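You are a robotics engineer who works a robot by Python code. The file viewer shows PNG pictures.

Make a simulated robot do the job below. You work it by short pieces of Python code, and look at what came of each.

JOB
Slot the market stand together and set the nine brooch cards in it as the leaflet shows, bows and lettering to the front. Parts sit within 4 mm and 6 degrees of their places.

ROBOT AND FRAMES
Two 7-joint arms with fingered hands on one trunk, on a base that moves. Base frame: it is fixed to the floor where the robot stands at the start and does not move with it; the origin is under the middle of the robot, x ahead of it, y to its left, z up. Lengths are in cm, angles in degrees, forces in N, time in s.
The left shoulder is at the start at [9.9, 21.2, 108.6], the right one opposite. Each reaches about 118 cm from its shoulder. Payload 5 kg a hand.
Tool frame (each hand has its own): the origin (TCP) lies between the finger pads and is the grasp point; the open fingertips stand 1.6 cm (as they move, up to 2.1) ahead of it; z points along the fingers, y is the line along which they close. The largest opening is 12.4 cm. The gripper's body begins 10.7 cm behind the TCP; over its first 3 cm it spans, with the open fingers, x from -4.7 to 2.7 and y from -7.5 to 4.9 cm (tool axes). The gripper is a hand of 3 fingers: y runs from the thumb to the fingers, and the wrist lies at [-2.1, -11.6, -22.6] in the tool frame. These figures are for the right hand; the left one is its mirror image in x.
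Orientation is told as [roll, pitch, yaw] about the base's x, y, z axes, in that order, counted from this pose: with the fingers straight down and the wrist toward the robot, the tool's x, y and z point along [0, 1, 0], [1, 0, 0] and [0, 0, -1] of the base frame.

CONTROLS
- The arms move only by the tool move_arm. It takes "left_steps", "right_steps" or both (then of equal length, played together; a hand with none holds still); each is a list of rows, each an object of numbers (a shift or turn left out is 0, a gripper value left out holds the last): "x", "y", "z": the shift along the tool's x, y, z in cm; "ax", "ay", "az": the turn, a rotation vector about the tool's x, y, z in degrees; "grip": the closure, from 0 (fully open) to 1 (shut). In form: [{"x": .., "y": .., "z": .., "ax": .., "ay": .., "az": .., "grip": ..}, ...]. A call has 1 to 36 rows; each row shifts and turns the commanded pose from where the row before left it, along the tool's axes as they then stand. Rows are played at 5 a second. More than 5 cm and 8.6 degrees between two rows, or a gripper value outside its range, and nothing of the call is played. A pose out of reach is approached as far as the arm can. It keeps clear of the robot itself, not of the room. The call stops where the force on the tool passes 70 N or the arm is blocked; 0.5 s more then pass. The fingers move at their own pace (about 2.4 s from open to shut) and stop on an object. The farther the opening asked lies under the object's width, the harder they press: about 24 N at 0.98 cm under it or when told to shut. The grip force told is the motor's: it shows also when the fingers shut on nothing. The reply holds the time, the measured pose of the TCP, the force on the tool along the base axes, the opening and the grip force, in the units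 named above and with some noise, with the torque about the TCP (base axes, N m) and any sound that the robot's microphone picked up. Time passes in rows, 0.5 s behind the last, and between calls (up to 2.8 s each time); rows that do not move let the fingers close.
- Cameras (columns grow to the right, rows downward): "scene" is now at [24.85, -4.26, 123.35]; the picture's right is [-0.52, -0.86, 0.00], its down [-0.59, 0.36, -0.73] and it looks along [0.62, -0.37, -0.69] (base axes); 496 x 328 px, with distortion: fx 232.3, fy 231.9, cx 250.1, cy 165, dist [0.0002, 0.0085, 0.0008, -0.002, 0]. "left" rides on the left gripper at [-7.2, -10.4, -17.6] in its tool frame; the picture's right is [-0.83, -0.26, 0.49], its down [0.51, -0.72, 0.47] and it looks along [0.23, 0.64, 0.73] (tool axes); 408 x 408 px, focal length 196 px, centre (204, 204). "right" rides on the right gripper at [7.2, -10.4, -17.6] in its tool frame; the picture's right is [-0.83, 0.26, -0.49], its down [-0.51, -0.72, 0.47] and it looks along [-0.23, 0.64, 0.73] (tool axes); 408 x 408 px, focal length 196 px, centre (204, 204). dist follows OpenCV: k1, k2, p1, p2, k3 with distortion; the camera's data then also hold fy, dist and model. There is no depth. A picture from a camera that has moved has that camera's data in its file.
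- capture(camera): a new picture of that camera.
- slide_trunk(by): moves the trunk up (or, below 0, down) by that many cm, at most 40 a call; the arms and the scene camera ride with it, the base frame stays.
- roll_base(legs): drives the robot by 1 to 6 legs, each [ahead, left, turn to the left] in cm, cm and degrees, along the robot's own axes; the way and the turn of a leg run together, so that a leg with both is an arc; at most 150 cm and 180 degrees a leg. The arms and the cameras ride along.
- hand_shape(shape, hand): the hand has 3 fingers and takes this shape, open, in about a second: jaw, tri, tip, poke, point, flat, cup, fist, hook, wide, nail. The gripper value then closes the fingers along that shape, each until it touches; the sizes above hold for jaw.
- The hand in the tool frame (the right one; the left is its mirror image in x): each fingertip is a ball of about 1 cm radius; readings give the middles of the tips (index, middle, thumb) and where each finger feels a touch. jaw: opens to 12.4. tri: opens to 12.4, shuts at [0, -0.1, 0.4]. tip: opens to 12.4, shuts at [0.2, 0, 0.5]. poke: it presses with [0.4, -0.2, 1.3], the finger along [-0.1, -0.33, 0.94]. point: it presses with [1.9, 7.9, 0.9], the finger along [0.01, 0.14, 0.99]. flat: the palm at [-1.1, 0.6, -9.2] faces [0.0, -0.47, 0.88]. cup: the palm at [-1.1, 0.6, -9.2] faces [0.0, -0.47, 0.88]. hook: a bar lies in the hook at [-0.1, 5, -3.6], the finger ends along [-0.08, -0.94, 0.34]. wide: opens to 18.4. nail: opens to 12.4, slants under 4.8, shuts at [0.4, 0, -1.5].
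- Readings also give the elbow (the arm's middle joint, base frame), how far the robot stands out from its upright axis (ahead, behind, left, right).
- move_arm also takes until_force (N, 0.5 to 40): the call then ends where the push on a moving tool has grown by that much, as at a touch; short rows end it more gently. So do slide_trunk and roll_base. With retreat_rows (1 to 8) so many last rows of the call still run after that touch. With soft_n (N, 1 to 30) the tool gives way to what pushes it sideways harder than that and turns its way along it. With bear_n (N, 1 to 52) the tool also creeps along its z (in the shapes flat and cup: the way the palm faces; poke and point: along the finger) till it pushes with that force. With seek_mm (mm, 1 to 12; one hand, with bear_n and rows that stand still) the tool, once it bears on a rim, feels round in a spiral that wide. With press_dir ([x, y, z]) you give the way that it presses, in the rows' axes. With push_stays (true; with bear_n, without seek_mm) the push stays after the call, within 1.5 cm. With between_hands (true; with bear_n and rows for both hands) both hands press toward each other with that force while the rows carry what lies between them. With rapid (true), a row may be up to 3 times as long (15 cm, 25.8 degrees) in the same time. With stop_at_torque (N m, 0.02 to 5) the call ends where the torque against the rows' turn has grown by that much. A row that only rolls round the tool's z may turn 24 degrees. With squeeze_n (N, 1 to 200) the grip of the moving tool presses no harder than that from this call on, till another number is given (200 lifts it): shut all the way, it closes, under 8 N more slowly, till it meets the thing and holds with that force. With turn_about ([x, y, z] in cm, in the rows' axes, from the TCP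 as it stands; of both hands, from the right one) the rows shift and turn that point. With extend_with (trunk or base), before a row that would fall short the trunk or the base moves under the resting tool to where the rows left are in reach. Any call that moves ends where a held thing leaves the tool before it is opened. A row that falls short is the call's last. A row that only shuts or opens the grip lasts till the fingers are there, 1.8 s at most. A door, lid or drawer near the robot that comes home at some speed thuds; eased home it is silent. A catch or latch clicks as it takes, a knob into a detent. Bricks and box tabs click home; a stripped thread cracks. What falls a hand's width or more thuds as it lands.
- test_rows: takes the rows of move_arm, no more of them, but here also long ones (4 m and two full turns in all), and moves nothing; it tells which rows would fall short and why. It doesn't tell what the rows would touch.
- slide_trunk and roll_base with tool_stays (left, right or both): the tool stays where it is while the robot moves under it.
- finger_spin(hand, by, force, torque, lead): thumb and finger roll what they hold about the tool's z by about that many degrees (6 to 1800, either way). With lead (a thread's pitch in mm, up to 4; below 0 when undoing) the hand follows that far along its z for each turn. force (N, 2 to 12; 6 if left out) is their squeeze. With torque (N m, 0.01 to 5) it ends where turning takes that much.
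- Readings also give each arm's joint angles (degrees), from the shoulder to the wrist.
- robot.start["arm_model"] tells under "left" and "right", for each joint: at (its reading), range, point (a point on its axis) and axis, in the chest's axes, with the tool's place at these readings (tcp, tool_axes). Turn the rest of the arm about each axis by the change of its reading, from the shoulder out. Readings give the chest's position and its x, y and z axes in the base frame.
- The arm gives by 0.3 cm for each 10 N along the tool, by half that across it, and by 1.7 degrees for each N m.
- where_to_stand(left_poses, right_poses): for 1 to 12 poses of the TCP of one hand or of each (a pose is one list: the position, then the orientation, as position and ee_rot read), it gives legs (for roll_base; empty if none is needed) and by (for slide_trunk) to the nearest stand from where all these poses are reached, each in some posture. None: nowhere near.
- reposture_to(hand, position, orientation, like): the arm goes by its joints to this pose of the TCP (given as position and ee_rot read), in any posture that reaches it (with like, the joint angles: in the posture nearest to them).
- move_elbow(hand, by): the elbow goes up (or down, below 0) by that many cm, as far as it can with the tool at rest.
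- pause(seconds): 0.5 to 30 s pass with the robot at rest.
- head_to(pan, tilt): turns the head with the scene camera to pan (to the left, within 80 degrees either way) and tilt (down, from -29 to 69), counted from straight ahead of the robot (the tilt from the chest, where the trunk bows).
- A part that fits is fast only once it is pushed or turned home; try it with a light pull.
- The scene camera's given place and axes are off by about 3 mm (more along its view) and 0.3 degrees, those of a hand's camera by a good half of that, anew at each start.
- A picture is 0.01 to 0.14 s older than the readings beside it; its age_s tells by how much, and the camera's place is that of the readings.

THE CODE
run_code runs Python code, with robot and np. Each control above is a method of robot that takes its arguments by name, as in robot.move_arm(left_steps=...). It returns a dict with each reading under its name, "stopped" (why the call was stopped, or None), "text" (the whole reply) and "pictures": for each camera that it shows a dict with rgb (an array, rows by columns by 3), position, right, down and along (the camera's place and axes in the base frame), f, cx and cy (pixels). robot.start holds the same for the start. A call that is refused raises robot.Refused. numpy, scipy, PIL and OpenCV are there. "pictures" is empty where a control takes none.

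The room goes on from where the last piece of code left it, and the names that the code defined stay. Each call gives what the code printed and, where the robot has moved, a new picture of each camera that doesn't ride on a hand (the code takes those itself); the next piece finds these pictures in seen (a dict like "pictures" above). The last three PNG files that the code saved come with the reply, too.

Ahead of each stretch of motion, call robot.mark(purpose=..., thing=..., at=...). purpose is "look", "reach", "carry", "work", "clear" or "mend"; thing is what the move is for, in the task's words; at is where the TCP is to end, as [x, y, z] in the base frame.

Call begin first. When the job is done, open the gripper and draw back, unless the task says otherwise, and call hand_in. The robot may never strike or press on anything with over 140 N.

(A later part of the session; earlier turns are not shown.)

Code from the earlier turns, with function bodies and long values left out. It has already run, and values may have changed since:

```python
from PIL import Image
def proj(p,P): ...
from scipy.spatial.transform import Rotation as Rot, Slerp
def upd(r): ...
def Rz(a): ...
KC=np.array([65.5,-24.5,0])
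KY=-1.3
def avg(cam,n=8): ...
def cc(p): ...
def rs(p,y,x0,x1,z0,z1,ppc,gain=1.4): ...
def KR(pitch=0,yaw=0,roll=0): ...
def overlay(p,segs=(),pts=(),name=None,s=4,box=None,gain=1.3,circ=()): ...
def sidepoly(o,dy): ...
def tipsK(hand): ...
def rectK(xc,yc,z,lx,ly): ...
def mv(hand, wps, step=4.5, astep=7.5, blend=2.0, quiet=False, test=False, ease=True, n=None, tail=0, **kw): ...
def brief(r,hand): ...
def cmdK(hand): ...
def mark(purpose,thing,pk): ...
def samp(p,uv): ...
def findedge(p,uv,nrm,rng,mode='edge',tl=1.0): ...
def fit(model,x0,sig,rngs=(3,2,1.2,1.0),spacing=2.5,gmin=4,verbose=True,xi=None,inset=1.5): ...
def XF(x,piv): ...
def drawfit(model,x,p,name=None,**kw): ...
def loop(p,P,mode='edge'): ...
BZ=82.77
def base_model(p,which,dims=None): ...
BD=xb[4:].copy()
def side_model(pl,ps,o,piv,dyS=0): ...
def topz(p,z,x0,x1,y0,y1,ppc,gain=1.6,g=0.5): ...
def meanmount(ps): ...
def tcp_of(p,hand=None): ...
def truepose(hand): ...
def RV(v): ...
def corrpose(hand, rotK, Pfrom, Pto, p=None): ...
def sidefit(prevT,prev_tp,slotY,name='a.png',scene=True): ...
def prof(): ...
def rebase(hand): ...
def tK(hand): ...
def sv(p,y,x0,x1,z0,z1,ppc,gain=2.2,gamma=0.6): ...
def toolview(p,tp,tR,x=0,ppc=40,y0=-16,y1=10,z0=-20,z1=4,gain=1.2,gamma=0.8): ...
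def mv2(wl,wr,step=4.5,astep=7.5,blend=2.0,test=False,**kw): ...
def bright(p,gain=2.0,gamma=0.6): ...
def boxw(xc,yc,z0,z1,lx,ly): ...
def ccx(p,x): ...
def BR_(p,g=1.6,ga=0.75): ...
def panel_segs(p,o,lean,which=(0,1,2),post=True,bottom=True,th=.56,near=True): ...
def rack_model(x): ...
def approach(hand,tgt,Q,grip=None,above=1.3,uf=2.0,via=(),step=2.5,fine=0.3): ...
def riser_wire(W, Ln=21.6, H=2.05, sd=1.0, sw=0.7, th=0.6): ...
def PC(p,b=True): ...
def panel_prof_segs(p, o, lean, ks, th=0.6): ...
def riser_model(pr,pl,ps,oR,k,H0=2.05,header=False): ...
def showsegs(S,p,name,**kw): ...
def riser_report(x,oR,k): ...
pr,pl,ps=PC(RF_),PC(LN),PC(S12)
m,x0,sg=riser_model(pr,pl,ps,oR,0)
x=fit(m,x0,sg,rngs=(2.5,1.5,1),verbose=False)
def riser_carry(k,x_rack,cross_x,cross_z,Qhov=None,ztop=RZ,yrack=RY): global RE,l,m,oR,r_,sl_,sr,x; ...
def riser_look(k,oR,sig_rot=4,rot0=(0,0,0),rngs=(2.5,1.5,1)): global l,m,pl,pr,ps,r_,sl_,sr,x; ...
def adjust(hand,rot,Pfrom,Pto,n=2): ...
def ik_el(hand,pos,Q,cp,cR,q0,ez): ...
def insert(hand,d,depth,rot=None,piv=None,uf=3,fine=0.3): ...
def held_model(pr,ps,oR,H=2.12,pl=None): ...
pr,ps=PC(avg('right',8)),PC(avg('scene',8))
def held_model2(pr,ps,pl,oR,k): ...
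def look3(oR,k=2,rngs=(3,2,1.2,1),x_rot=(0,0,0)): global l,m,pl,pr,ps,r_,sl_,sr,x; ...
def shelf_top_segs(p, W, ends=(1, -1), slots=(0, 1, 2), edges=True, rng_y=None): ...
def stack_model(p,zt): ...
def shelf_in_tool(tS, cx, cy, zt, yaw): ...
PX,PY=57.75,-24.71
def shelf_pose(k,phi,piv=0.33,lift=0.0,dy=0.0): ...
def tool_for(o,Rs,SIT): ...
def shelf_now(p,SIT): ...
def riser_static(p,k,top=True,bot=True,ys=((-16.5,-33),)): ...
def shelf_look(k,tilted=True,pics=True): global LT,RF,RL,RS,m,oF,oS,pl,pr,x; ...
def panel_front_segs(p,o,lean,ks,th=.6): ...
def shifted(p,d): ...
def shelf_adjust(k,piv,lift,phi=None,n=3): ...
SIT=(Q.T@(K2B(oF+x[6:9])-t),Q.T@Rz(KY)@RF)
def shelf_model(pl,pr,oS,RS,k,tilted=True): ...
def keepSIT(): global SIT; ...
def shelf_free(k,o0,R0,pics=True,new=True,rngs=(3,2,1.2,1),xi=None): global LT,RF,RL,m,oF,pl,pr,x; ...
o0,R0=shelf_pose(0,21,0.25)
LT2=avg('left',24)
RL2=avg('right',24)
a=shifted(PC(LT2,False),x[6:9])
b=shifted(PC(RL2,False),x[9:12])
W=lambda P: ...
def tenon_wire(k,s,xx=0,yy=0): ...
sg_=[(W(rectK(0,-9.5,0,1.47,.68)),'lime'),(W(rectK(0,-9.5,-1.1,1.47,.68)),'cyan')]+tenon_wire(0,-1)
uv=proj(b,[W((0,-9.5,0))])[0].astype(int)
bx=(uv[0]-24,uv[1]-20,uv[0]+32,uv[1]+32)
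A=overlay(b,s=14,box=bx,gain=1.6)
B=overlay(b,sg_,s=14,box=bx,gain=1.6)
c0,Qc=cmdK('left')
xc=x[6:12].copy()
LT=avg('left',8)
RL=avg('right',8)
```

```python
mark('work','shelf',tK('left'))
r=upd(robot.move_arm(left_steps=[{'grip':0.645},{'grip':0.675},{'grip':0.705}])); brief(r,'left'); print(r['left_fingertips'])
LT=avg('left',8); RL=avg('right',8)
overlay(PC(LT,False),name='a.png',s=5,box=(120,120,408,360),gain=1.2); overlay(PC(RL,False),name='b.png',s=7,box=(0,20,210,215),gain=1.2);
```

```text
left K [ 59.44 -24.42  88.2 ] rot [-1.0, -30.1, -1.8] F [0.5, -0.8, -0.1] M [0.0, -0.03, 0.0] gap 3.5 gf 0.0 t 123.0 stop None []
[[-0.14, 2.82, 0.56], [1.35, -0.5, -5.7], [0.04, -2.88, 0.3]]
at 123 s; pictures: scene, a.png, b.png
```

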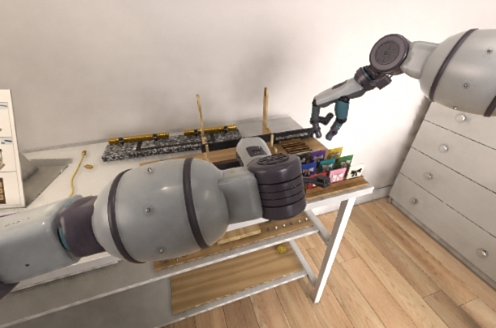

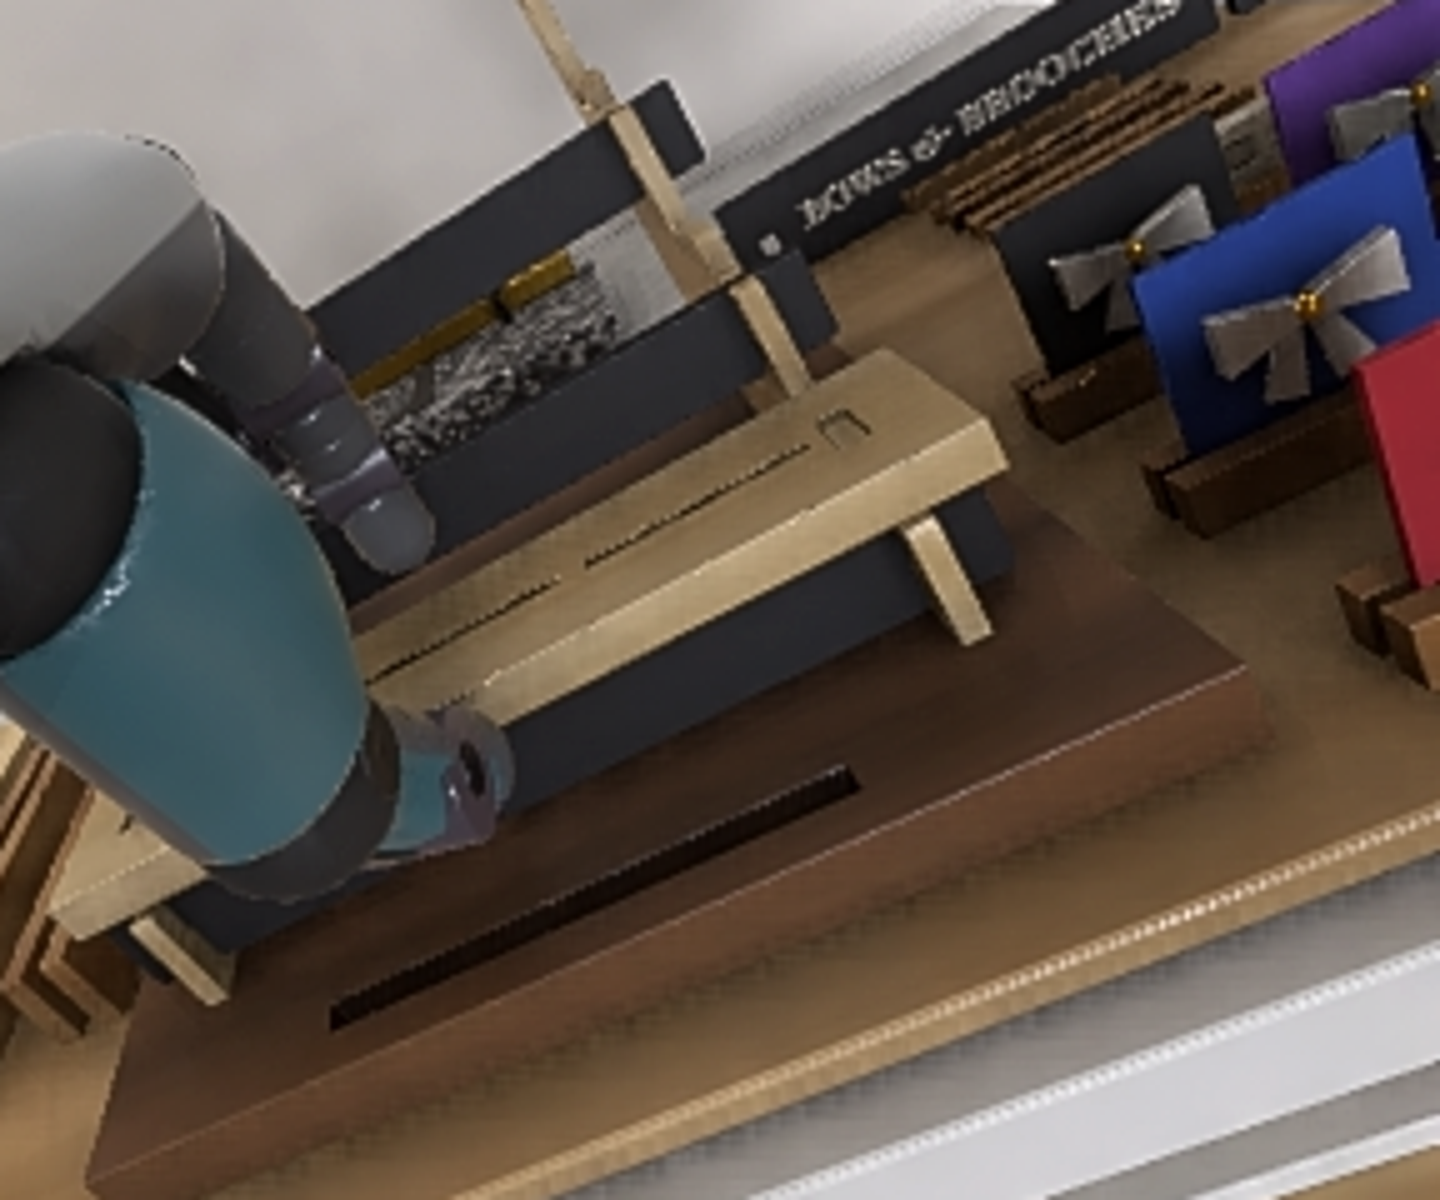

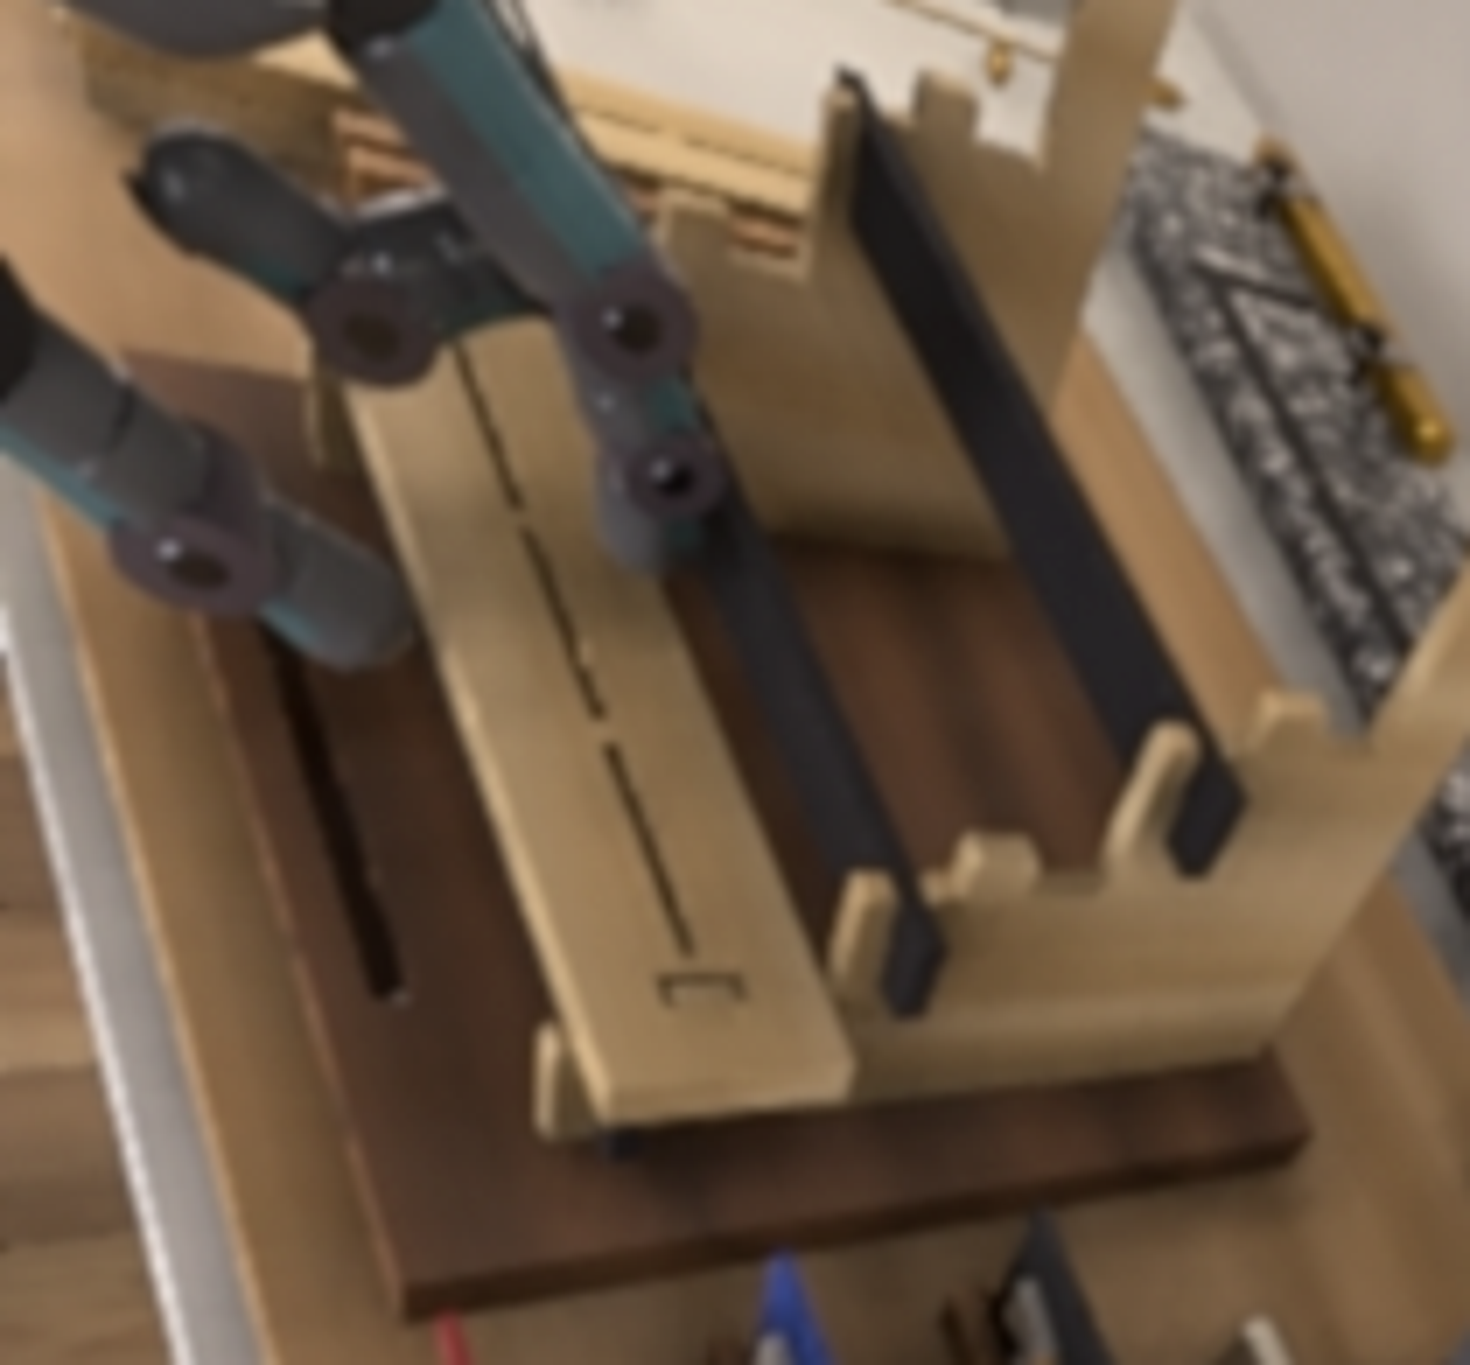

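```python
SC=np.array([65.5,-24.7,BZ])
def moved(p,x):
    # camera as seen from a stand that is shifted by x[:3] and turned by x[3]
    q=dict(p); q.setdefault('pos0',np.array(p['position'])); Rr=Rz(-x[3]); q['position']=SC+Rr@(p['position']-SC-np.array(x[:3]))
    for k in ('right','down','along'): q[k]=Rr@p[k]
    return q
def standR(p):
    def m(x):
        b=moved(p,x); Ro=np.array([PX,PY-9.5,BZ]); Lo=np.array([PX,PY+9.5,BZ])
        S=panel_segs(b,Ro,0,[1,2],True,False,.6)+[(b,Ro+[2.5,-.3,0],Ro+[16.7,-.3,0])]+base_model(b,['strip',('front',-24,-36.5),('right',55.2,75)],BD)(np.zeros(4))
        S+=panel_segs(b,Lo,0,[2],False,False,.6)+[(b,Lo+[15,-.3,13.5],Lo+[15,-.3,17]),(b,Lo+[17,-.3,10],Lo+[17,-.3,17])]
        return S
    return m
res=[]
for P in (RL2,RL):
    p=PC(P,False); xx=fit(standR(p),[-.13,-.3,0,0],[.3,.3,.05,1]); res.append(xx)
print((res[1]-res[0]).round(2))
showsegs(standR(p)(xx),p,'b.png',s=6,box=(0,0,230,215))
def standL(p):
    def m(x):
        a=moved(p,x); Ro=np.array([PX,PY-9.5,BZ]); Lo=np.array([PX,PY+9.5,BZ])
        return panel_front_segs(a,Ro,0,[0,2])+panel_front_segs(a,Lo,0,[0])+base_model(a,['strip',('front',-13,-36.5),('right',55.2,58)],BD)(np.zeros(4))+riser_static(a,2,True,True,((-27,-33),))
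    return m
for P in (LT2,LT):
    p=PC(P,False); xx=fit(standL(p),[.1,-.1,-.15,0],[.3,.3,.05,1])
showsegs(standL(p)(xx),p,'a.png',s=5,box=(120,120,408,360));
```

```text
n 247 mad px 0.26 x [-0.08 -0.27  0.01 -0.52] sd [0.01 0.02 0.03 0.07]
n 254 mad px 0.26 x [ 0.07 -0.35  0.11 -0.39] sd [0.01 0.02 0.03 0.06]
[ 0.15 -0.08  0.1   0.13]
n 251 mad px 0.12 x [ 0.1  -0.17 -0.17 -0.27] sd [0.01 0.01 0.01 0.04]
n 251 mad px 0.11 x [ 0.29 -0.07 -0.09 -0.04] sd [0.01 0.01 0.01 0.04]
at 123 s; pictures: b.png, a.png
```

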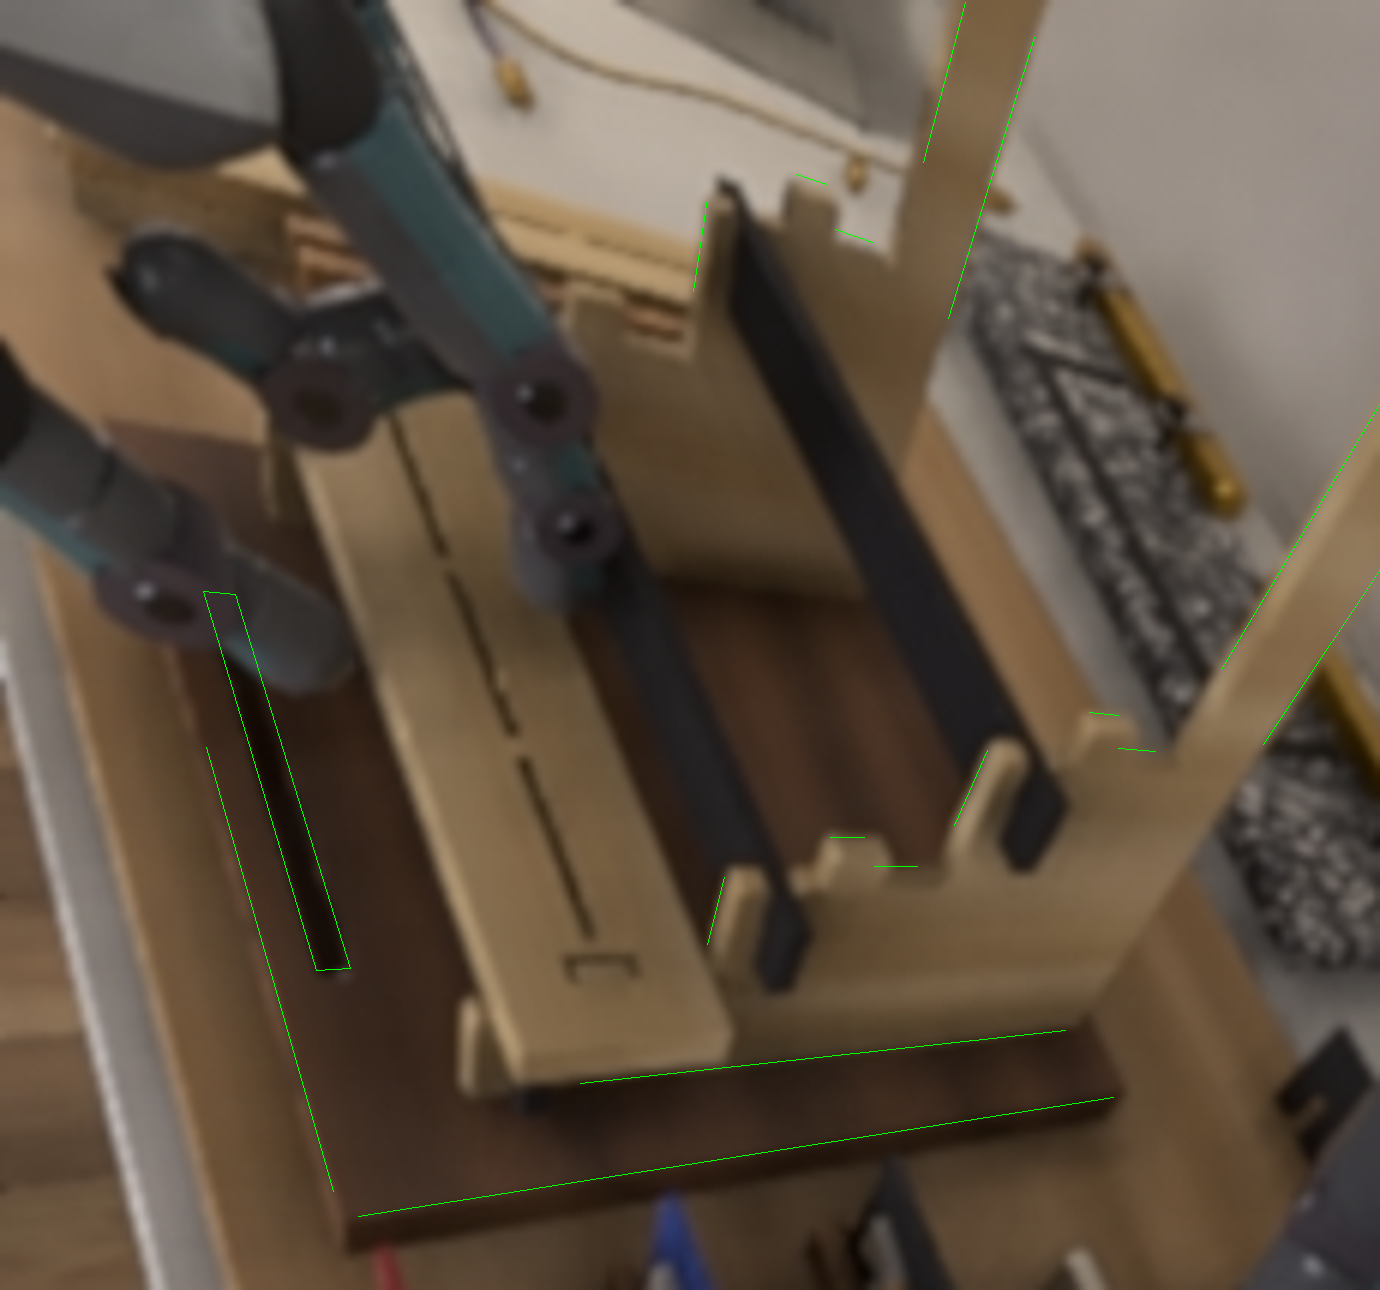

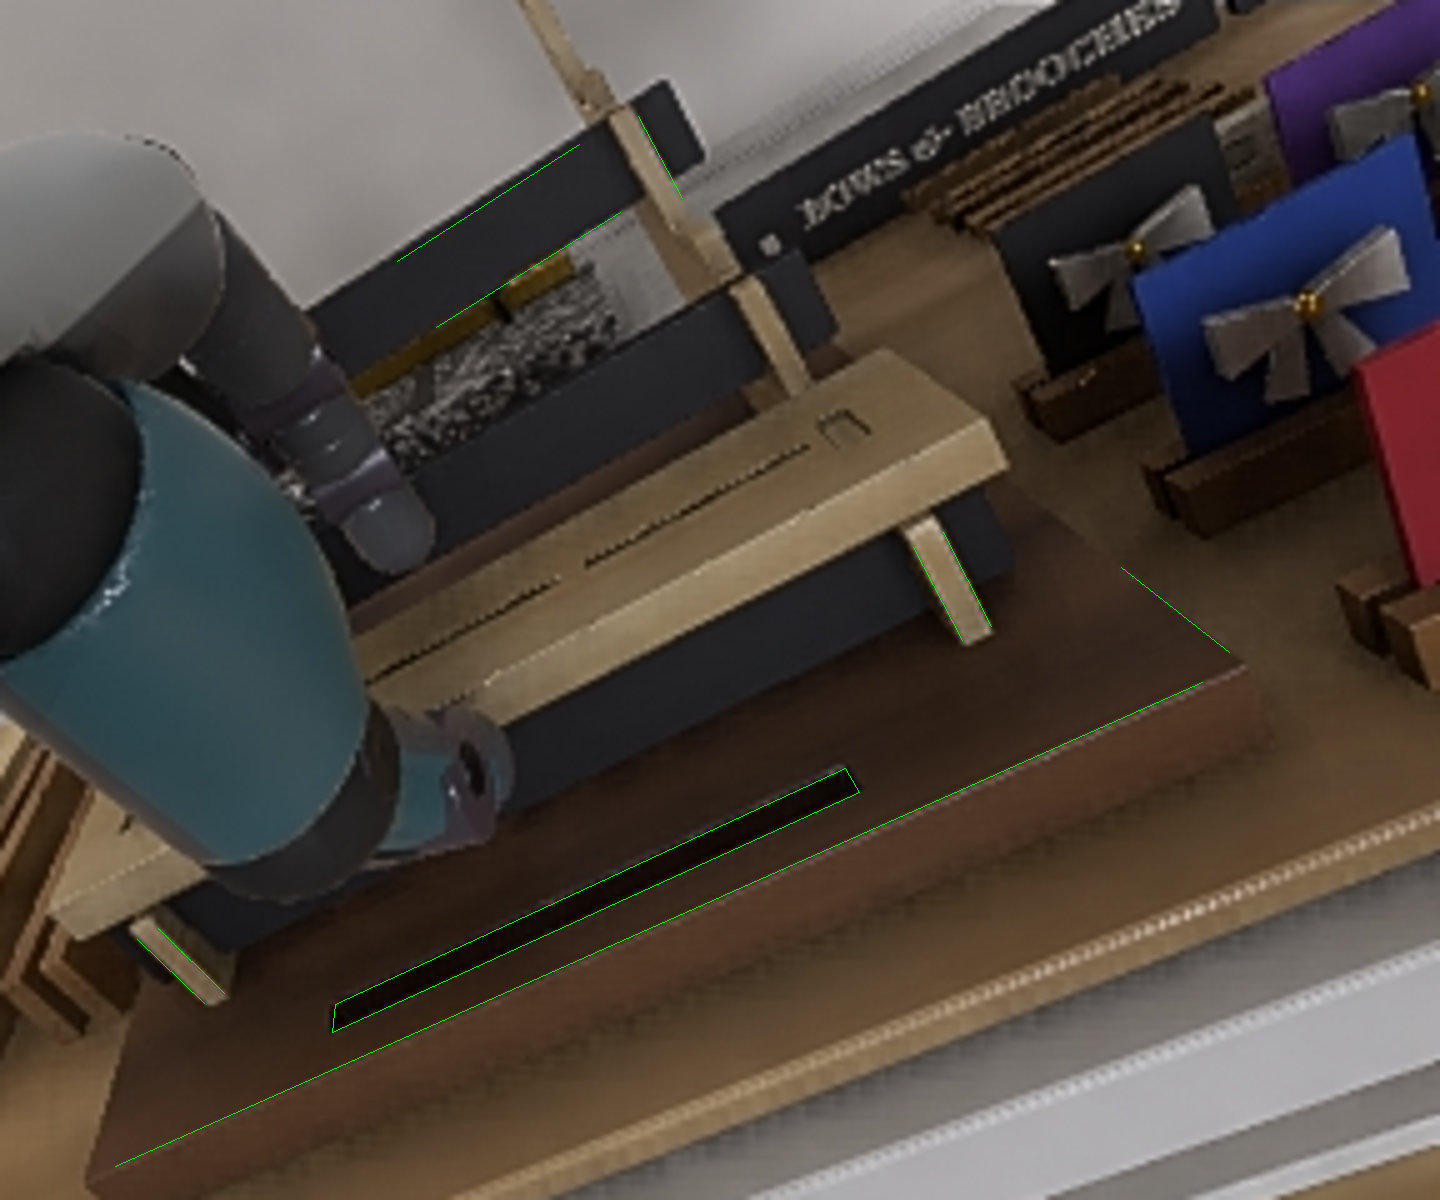

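```python
KO=np.array([0.18,0,0.])
def K2B(p): return KC+(Rz(KY)@(np.array(p,float)+KO-KC).T).T
def B2K(p): return KC+(Rz(-KY)@(np.array(p,float)-KC).T).T-KO
o0,R0=shelf_pose(0,0,0.3); shelf_free(0,o0,R0,new=False,xi=xc)
```

```text
mad 0.12 d [-0.03 -0.16  0.23  0.07  0.85 -0.06] cams [ 0.07 -0.08 -0.05 -0.15 -0.37  0.13] dims [ 4.63 23.07  1.06  1.45  0.69] pan [ 0.03 -0.01  0.    0.03 -0.11]
rot [ 0.85  0.07 -0.06]
side 1 front lower edge [ 0.24 -0.14  0.27] mortise [ 2.49 -0.14  0.24]
side -1 front lower edge [ 0.24 -0.18  0.25] mortise [ 2.49 -0.18  0.22]
at 123 s; pictures: a.png, b.png
```

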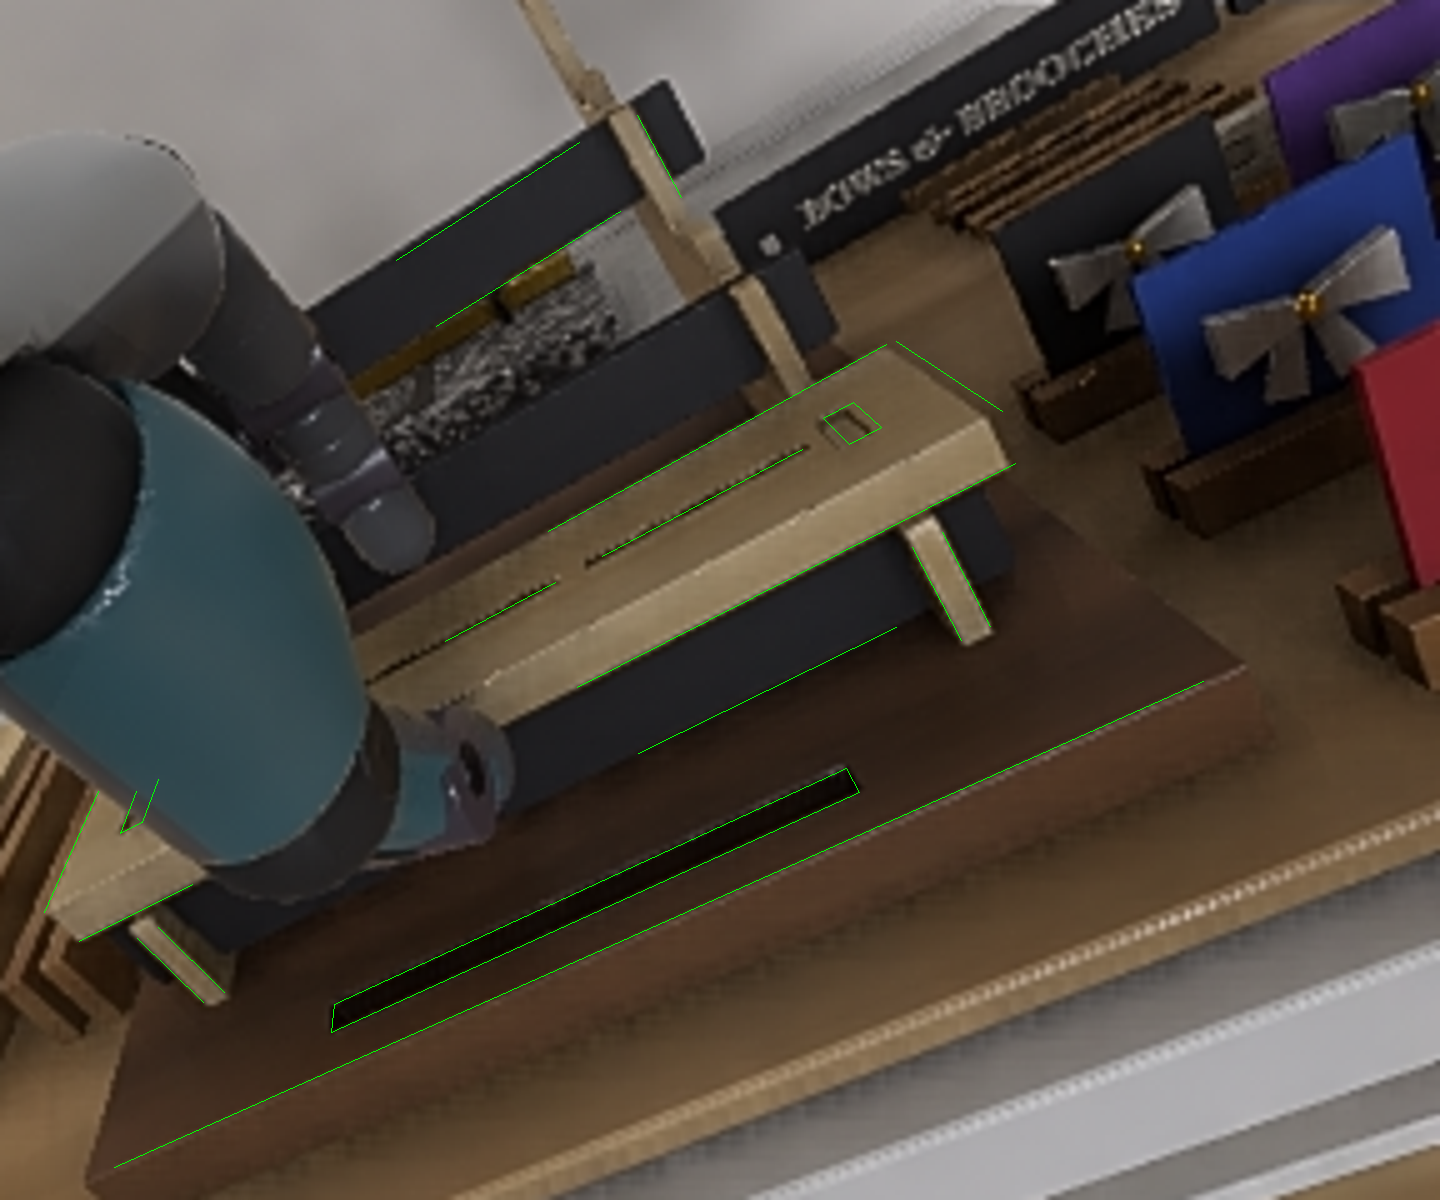

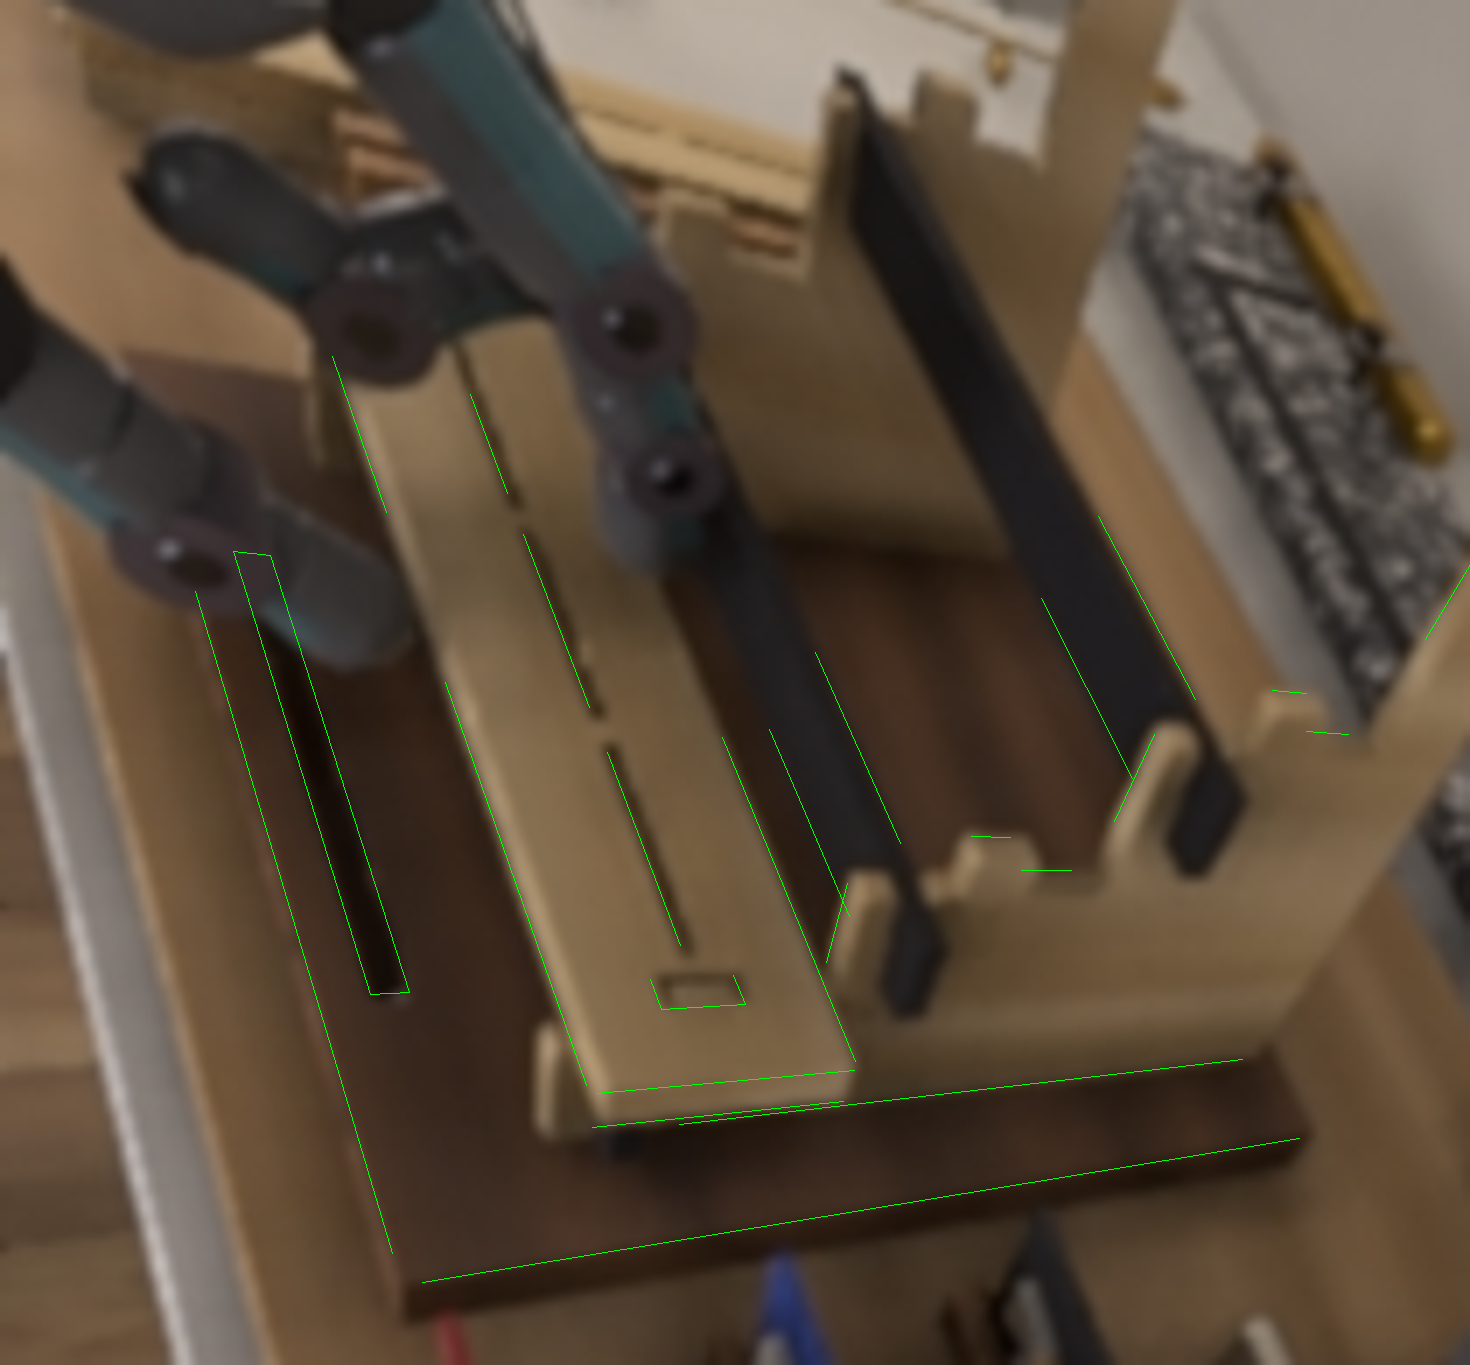

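```python
def seated(k,a,b):
    def m(x):
        Rr=RV(x[3:6]); o=np.array([PX+5*k+2.5,PY,BZ+3+4*k+1.1])+x[:3]; W=lambda P:np.array(P,float)@Rr.T+o; h=2.24; e=11.5; th=1.1
        S=[(a,W((0,-8.4,0)),W((0,-3.6,0)),'dark'),(a,W((0,-2.4,0)),W((0,0.5,0)),'dark'),(a,W((h,-e+.2,0)),W((h,-2.5,0))),(a,W((h-.1,-e,0)),W((-h+.1,-e,0))),(a,W((-h,-e+.2,-th)),W((-h,-2,-th))),(a,W((-h,8,-th)),W((-h,e-.2,-th))),(a,W((-h+.1,e,0)),W((0,e,0))),(a,W((-h,-e,0)),W((-h,-e,-th)))]
        S+=[(b,W((0,-8.4,0)),W((0,-3.6,0)),'dark'),(b,W((0,-2.4,0)),W((0,2.4,0)),'dark'),(b,W((0,3.6,0)),W((0,6.6,0)),'dark'),(b,W((h,-8,0)),W((h,-3,0))),(b,W((-h,-8,-th)),W((-h,6,-th))),(b,W((-h+.1,-e,-th)),W((0,-e,-th)))]
        return S
    return m
pl,pr=PC(LT,False),PC(RL,False)
xa=fit(standL(pl),[.1,-.1,-.1,0],[.3,.3,.1,1]); xb=fit(standR(pr),[-.13,-.3,0,0],[.3,.3,.1,1])
a,b=moved(pl,xa),moved(pr,xb)
xx=fit(seated(0,a,b),[.1,0,.05,0,0,0],[.2,.2,.2,.5,2,.5],rngs=(2,1.5,1))
showsegs(seated(0,a,b)(xx),a,'a.png',s=5,box=(120,120,408,360));
```

```text
n 250 mad px 0.11 x [ 0.11 -0.07 -0.08 -0.05] sd [0.01 0.01 0.01 0.04]
n 253 mad px 0.23 x [-0.12 -0.38  0.19 -0.38] sd [0.01 0.02 0.04 0.06]
n 188 mad px 0.08 x [ 0.11  0.02  0.18  0.12 -0.36  0.17] sd [0.01 0.01 0.01 0.09 0.19 0.1 ]
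at 123 s; pictures: a.png
```

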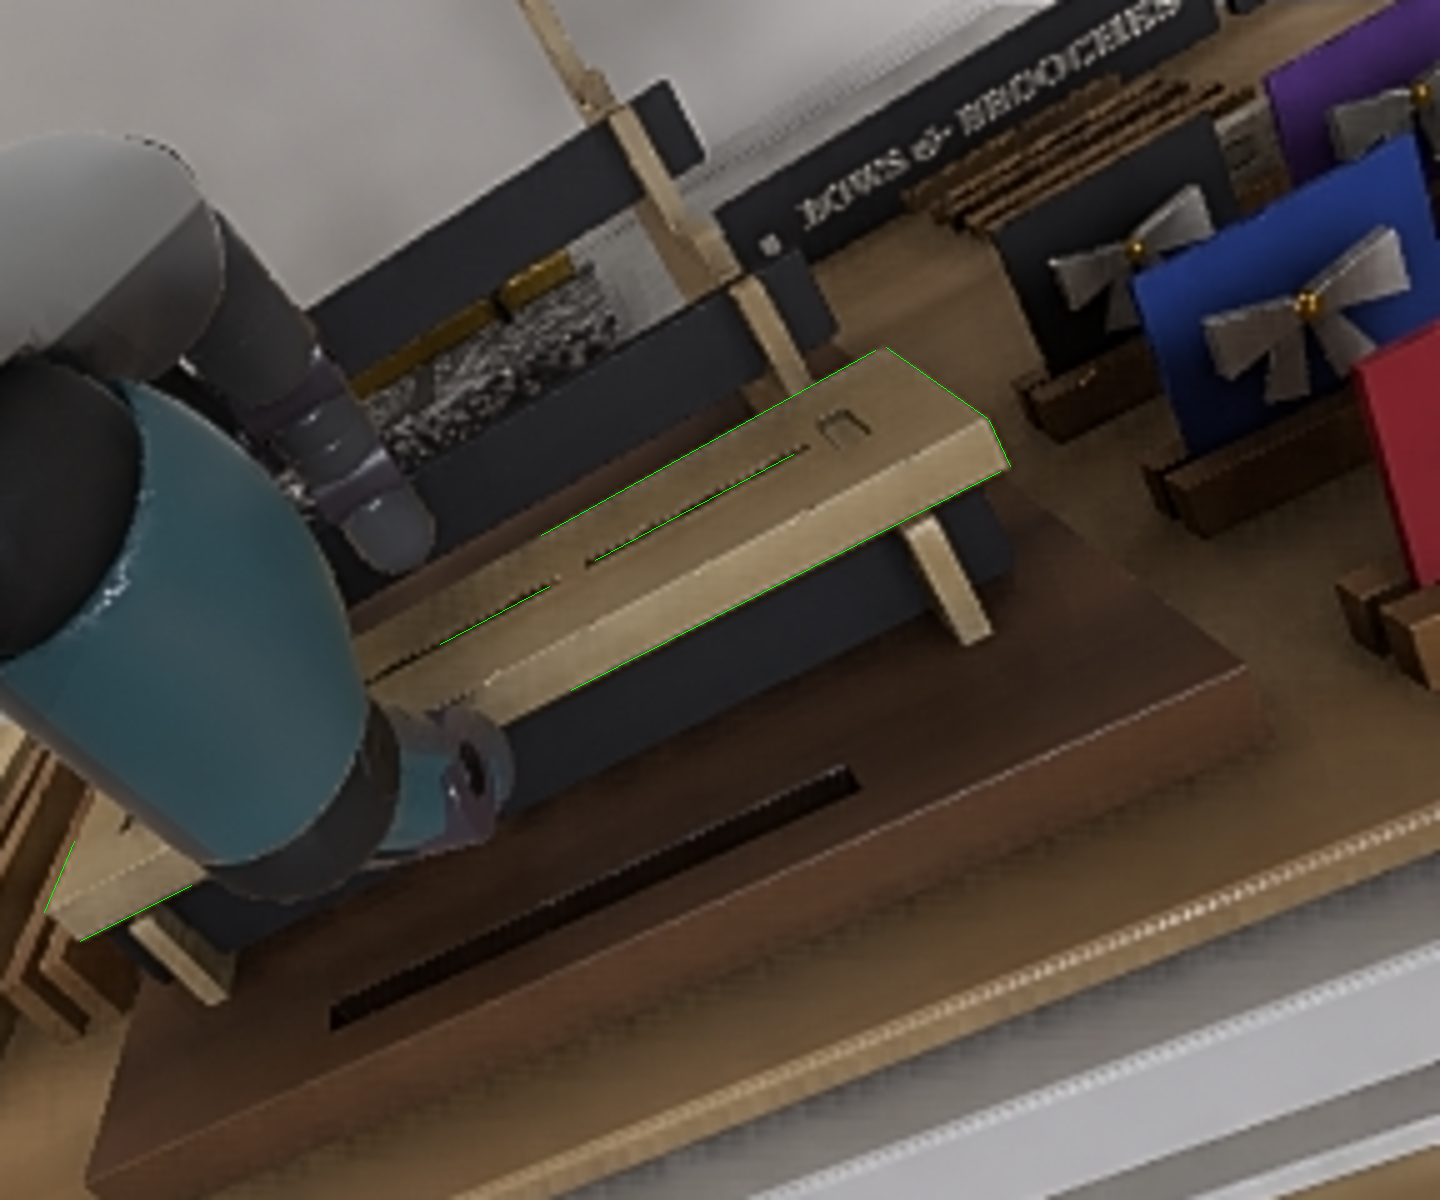

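```python
rebase('left'); c0,Qc=cmdK('left')
mark('reach','shelf',(67.2,2.0,86.3))
wps=[(c0+[-0.7,0,1.6],Qc),(c0+[-3.2,3,4.2],KR(-26,-3)),((55.5,-11,92.3),KR(-20,-12),0.615),((61,1,91),KR(-7,-52),0.615),((66.8,2.0,88.2),KR(0,-87),0.615),((67.2,2.0,86.3),KR(0,-90),0.615)]
mv('left',wps,step=4.2,astep=8,test=True)
r=mv('left',wps,step=4.2,astep=8)
LS=avg('left',8); p=PC(LS,False); m_=stack_model(p,83.47); xs=fit(m_,[-.08,.08,0],[.3,.3,1.5]); showsegs(m_(xs),p,'a.png',s=3); print(tK('left'),r['left_fingertips'])
```

```text
16 every row is in reach
left fingertips at the last pose, as now bent (base frame): [[67.8, -0.9, 85.7], [69.3, 2.4, 92.0], [68.0, 4.8, 86.0]]
left K [67.23  2.32 86.32] rot [-0.2, 0.2, -91.4] F [0.1, 0.3, 0.4] M [0.01, -0.03, -0.02] gap 4.57 gf 0.1 t 126.7 stop None []
n 92 mad px 0.15 x [-0.11  0.13 -0.26] sd [0.01 0.01 0.12]
[67.15545433  2.21051837 86.32902112] [[0.04, 3.26, 0.51], [1.35, -0.5, -5.7], [-0.06, -3.5, 0.26]]
at 127 s; pictures: scene, a.png
```

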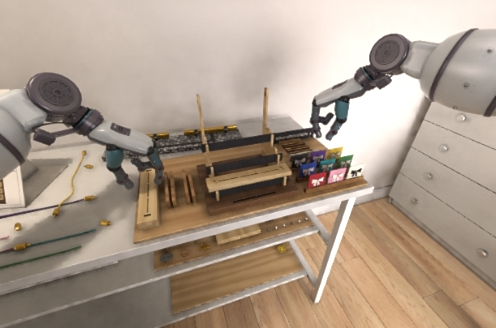

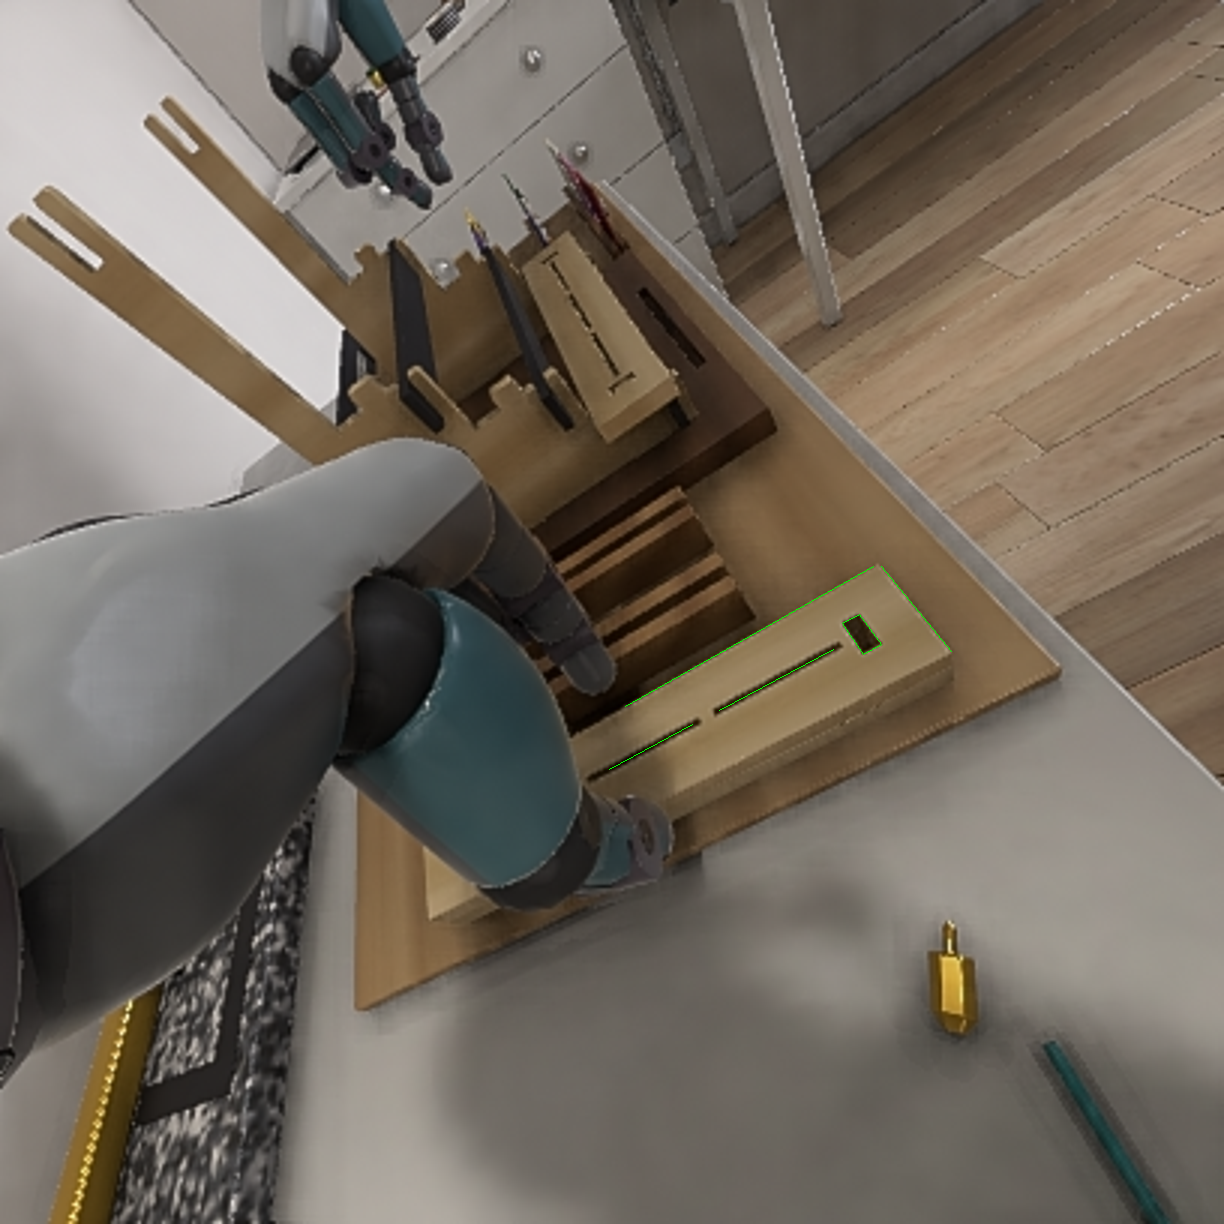

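```python
rebase('left'); Q=KR(0,-90)
mark('reach','shelf',(67.2,2.35,83.45))
r=mv('left',[((67.2,1.9,84.7),Q),((67.2,1.88,84.05),Q),((67.2,2.35,83.45),Q)],step=0.55,blend=0.2,until_force=4)
print(tK('left'),r['left_fingertips'],r.get('left_touch'))
```

```text
left K [67.19  2.19 83.51] rot [-0.1, -0.3, -91.4] F [-0.7, 1.2, 0.1] M [-0.05, -0.01, 0.0] gap 4.96 gf 0.0 t 128.7 stop None ['left_touch: [[-0.14, 4.3, -0.13], -, -]']
[67.11748094  2.05297857 83.41269427] [[0.02, 3.34, 0.44], [1.35, -0.5, -5.7], [-0.06, -3.5, 0.26]] [[-0.14, 4.3, -0.13], None, None]
at 129 s; pictures: scene
```

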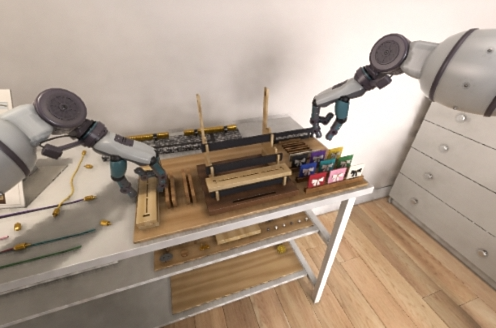

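```python
mark('reach','shelf',(67.2,2.2,83.45))
r=upd(robot.move_arm(left_steps=[{'grip':1.0}])); brief(r,'left'); print(r['left_fingertips'])
LG=avg('left',8); p=PC(LG,False); m_=stack_model(p,83.47); xs=fit(m_,[-.11,.35,-.2],[.3,.4,1.5]); showsegs(m_(xs),p,'a.png',s=5,box=(120,120,408,360)); print(tK('left'))
SIT2=shelf_in_tool(tcp_of(LG),67.25+xs[0],1.7+xs[1],83.47,xs[2]); print(SIT2[0].round(2),Rot.from_matrix(SIT2[1]@SIT[1].T).as_rotvec(degrees=True).round(2),SIT[0].round(2))
```

```text
left K [67.2   2.18 83.48] rot [-0.1, -0.2, -91.4] F [-0.1, -0.3, 0.7] M [0.01, 0.02, -0.04] gap 3.81 gf 24.0 t 130.1 stop None ['left_touch: [[-0.1, 2.48, 0.52], -, [0.0, -2.01, 0.4]]']
[[-0.12, 3.01, 0.49], [1.2, -0.35, -6.49], [0.0, -2.76, 0.37]]
n 100 mad px 0.23 x [-0.12  0.22 -0.73] sd [0.01 0.01 0.12]
[67.11898074  2.03875377 83.36968046]
[ 0.01  0.12 -0.1 ] [-0.43 -0.92  1.27] [-0.41  0.1  -0.02]
at 130 s; pictures: scene, a.png
```

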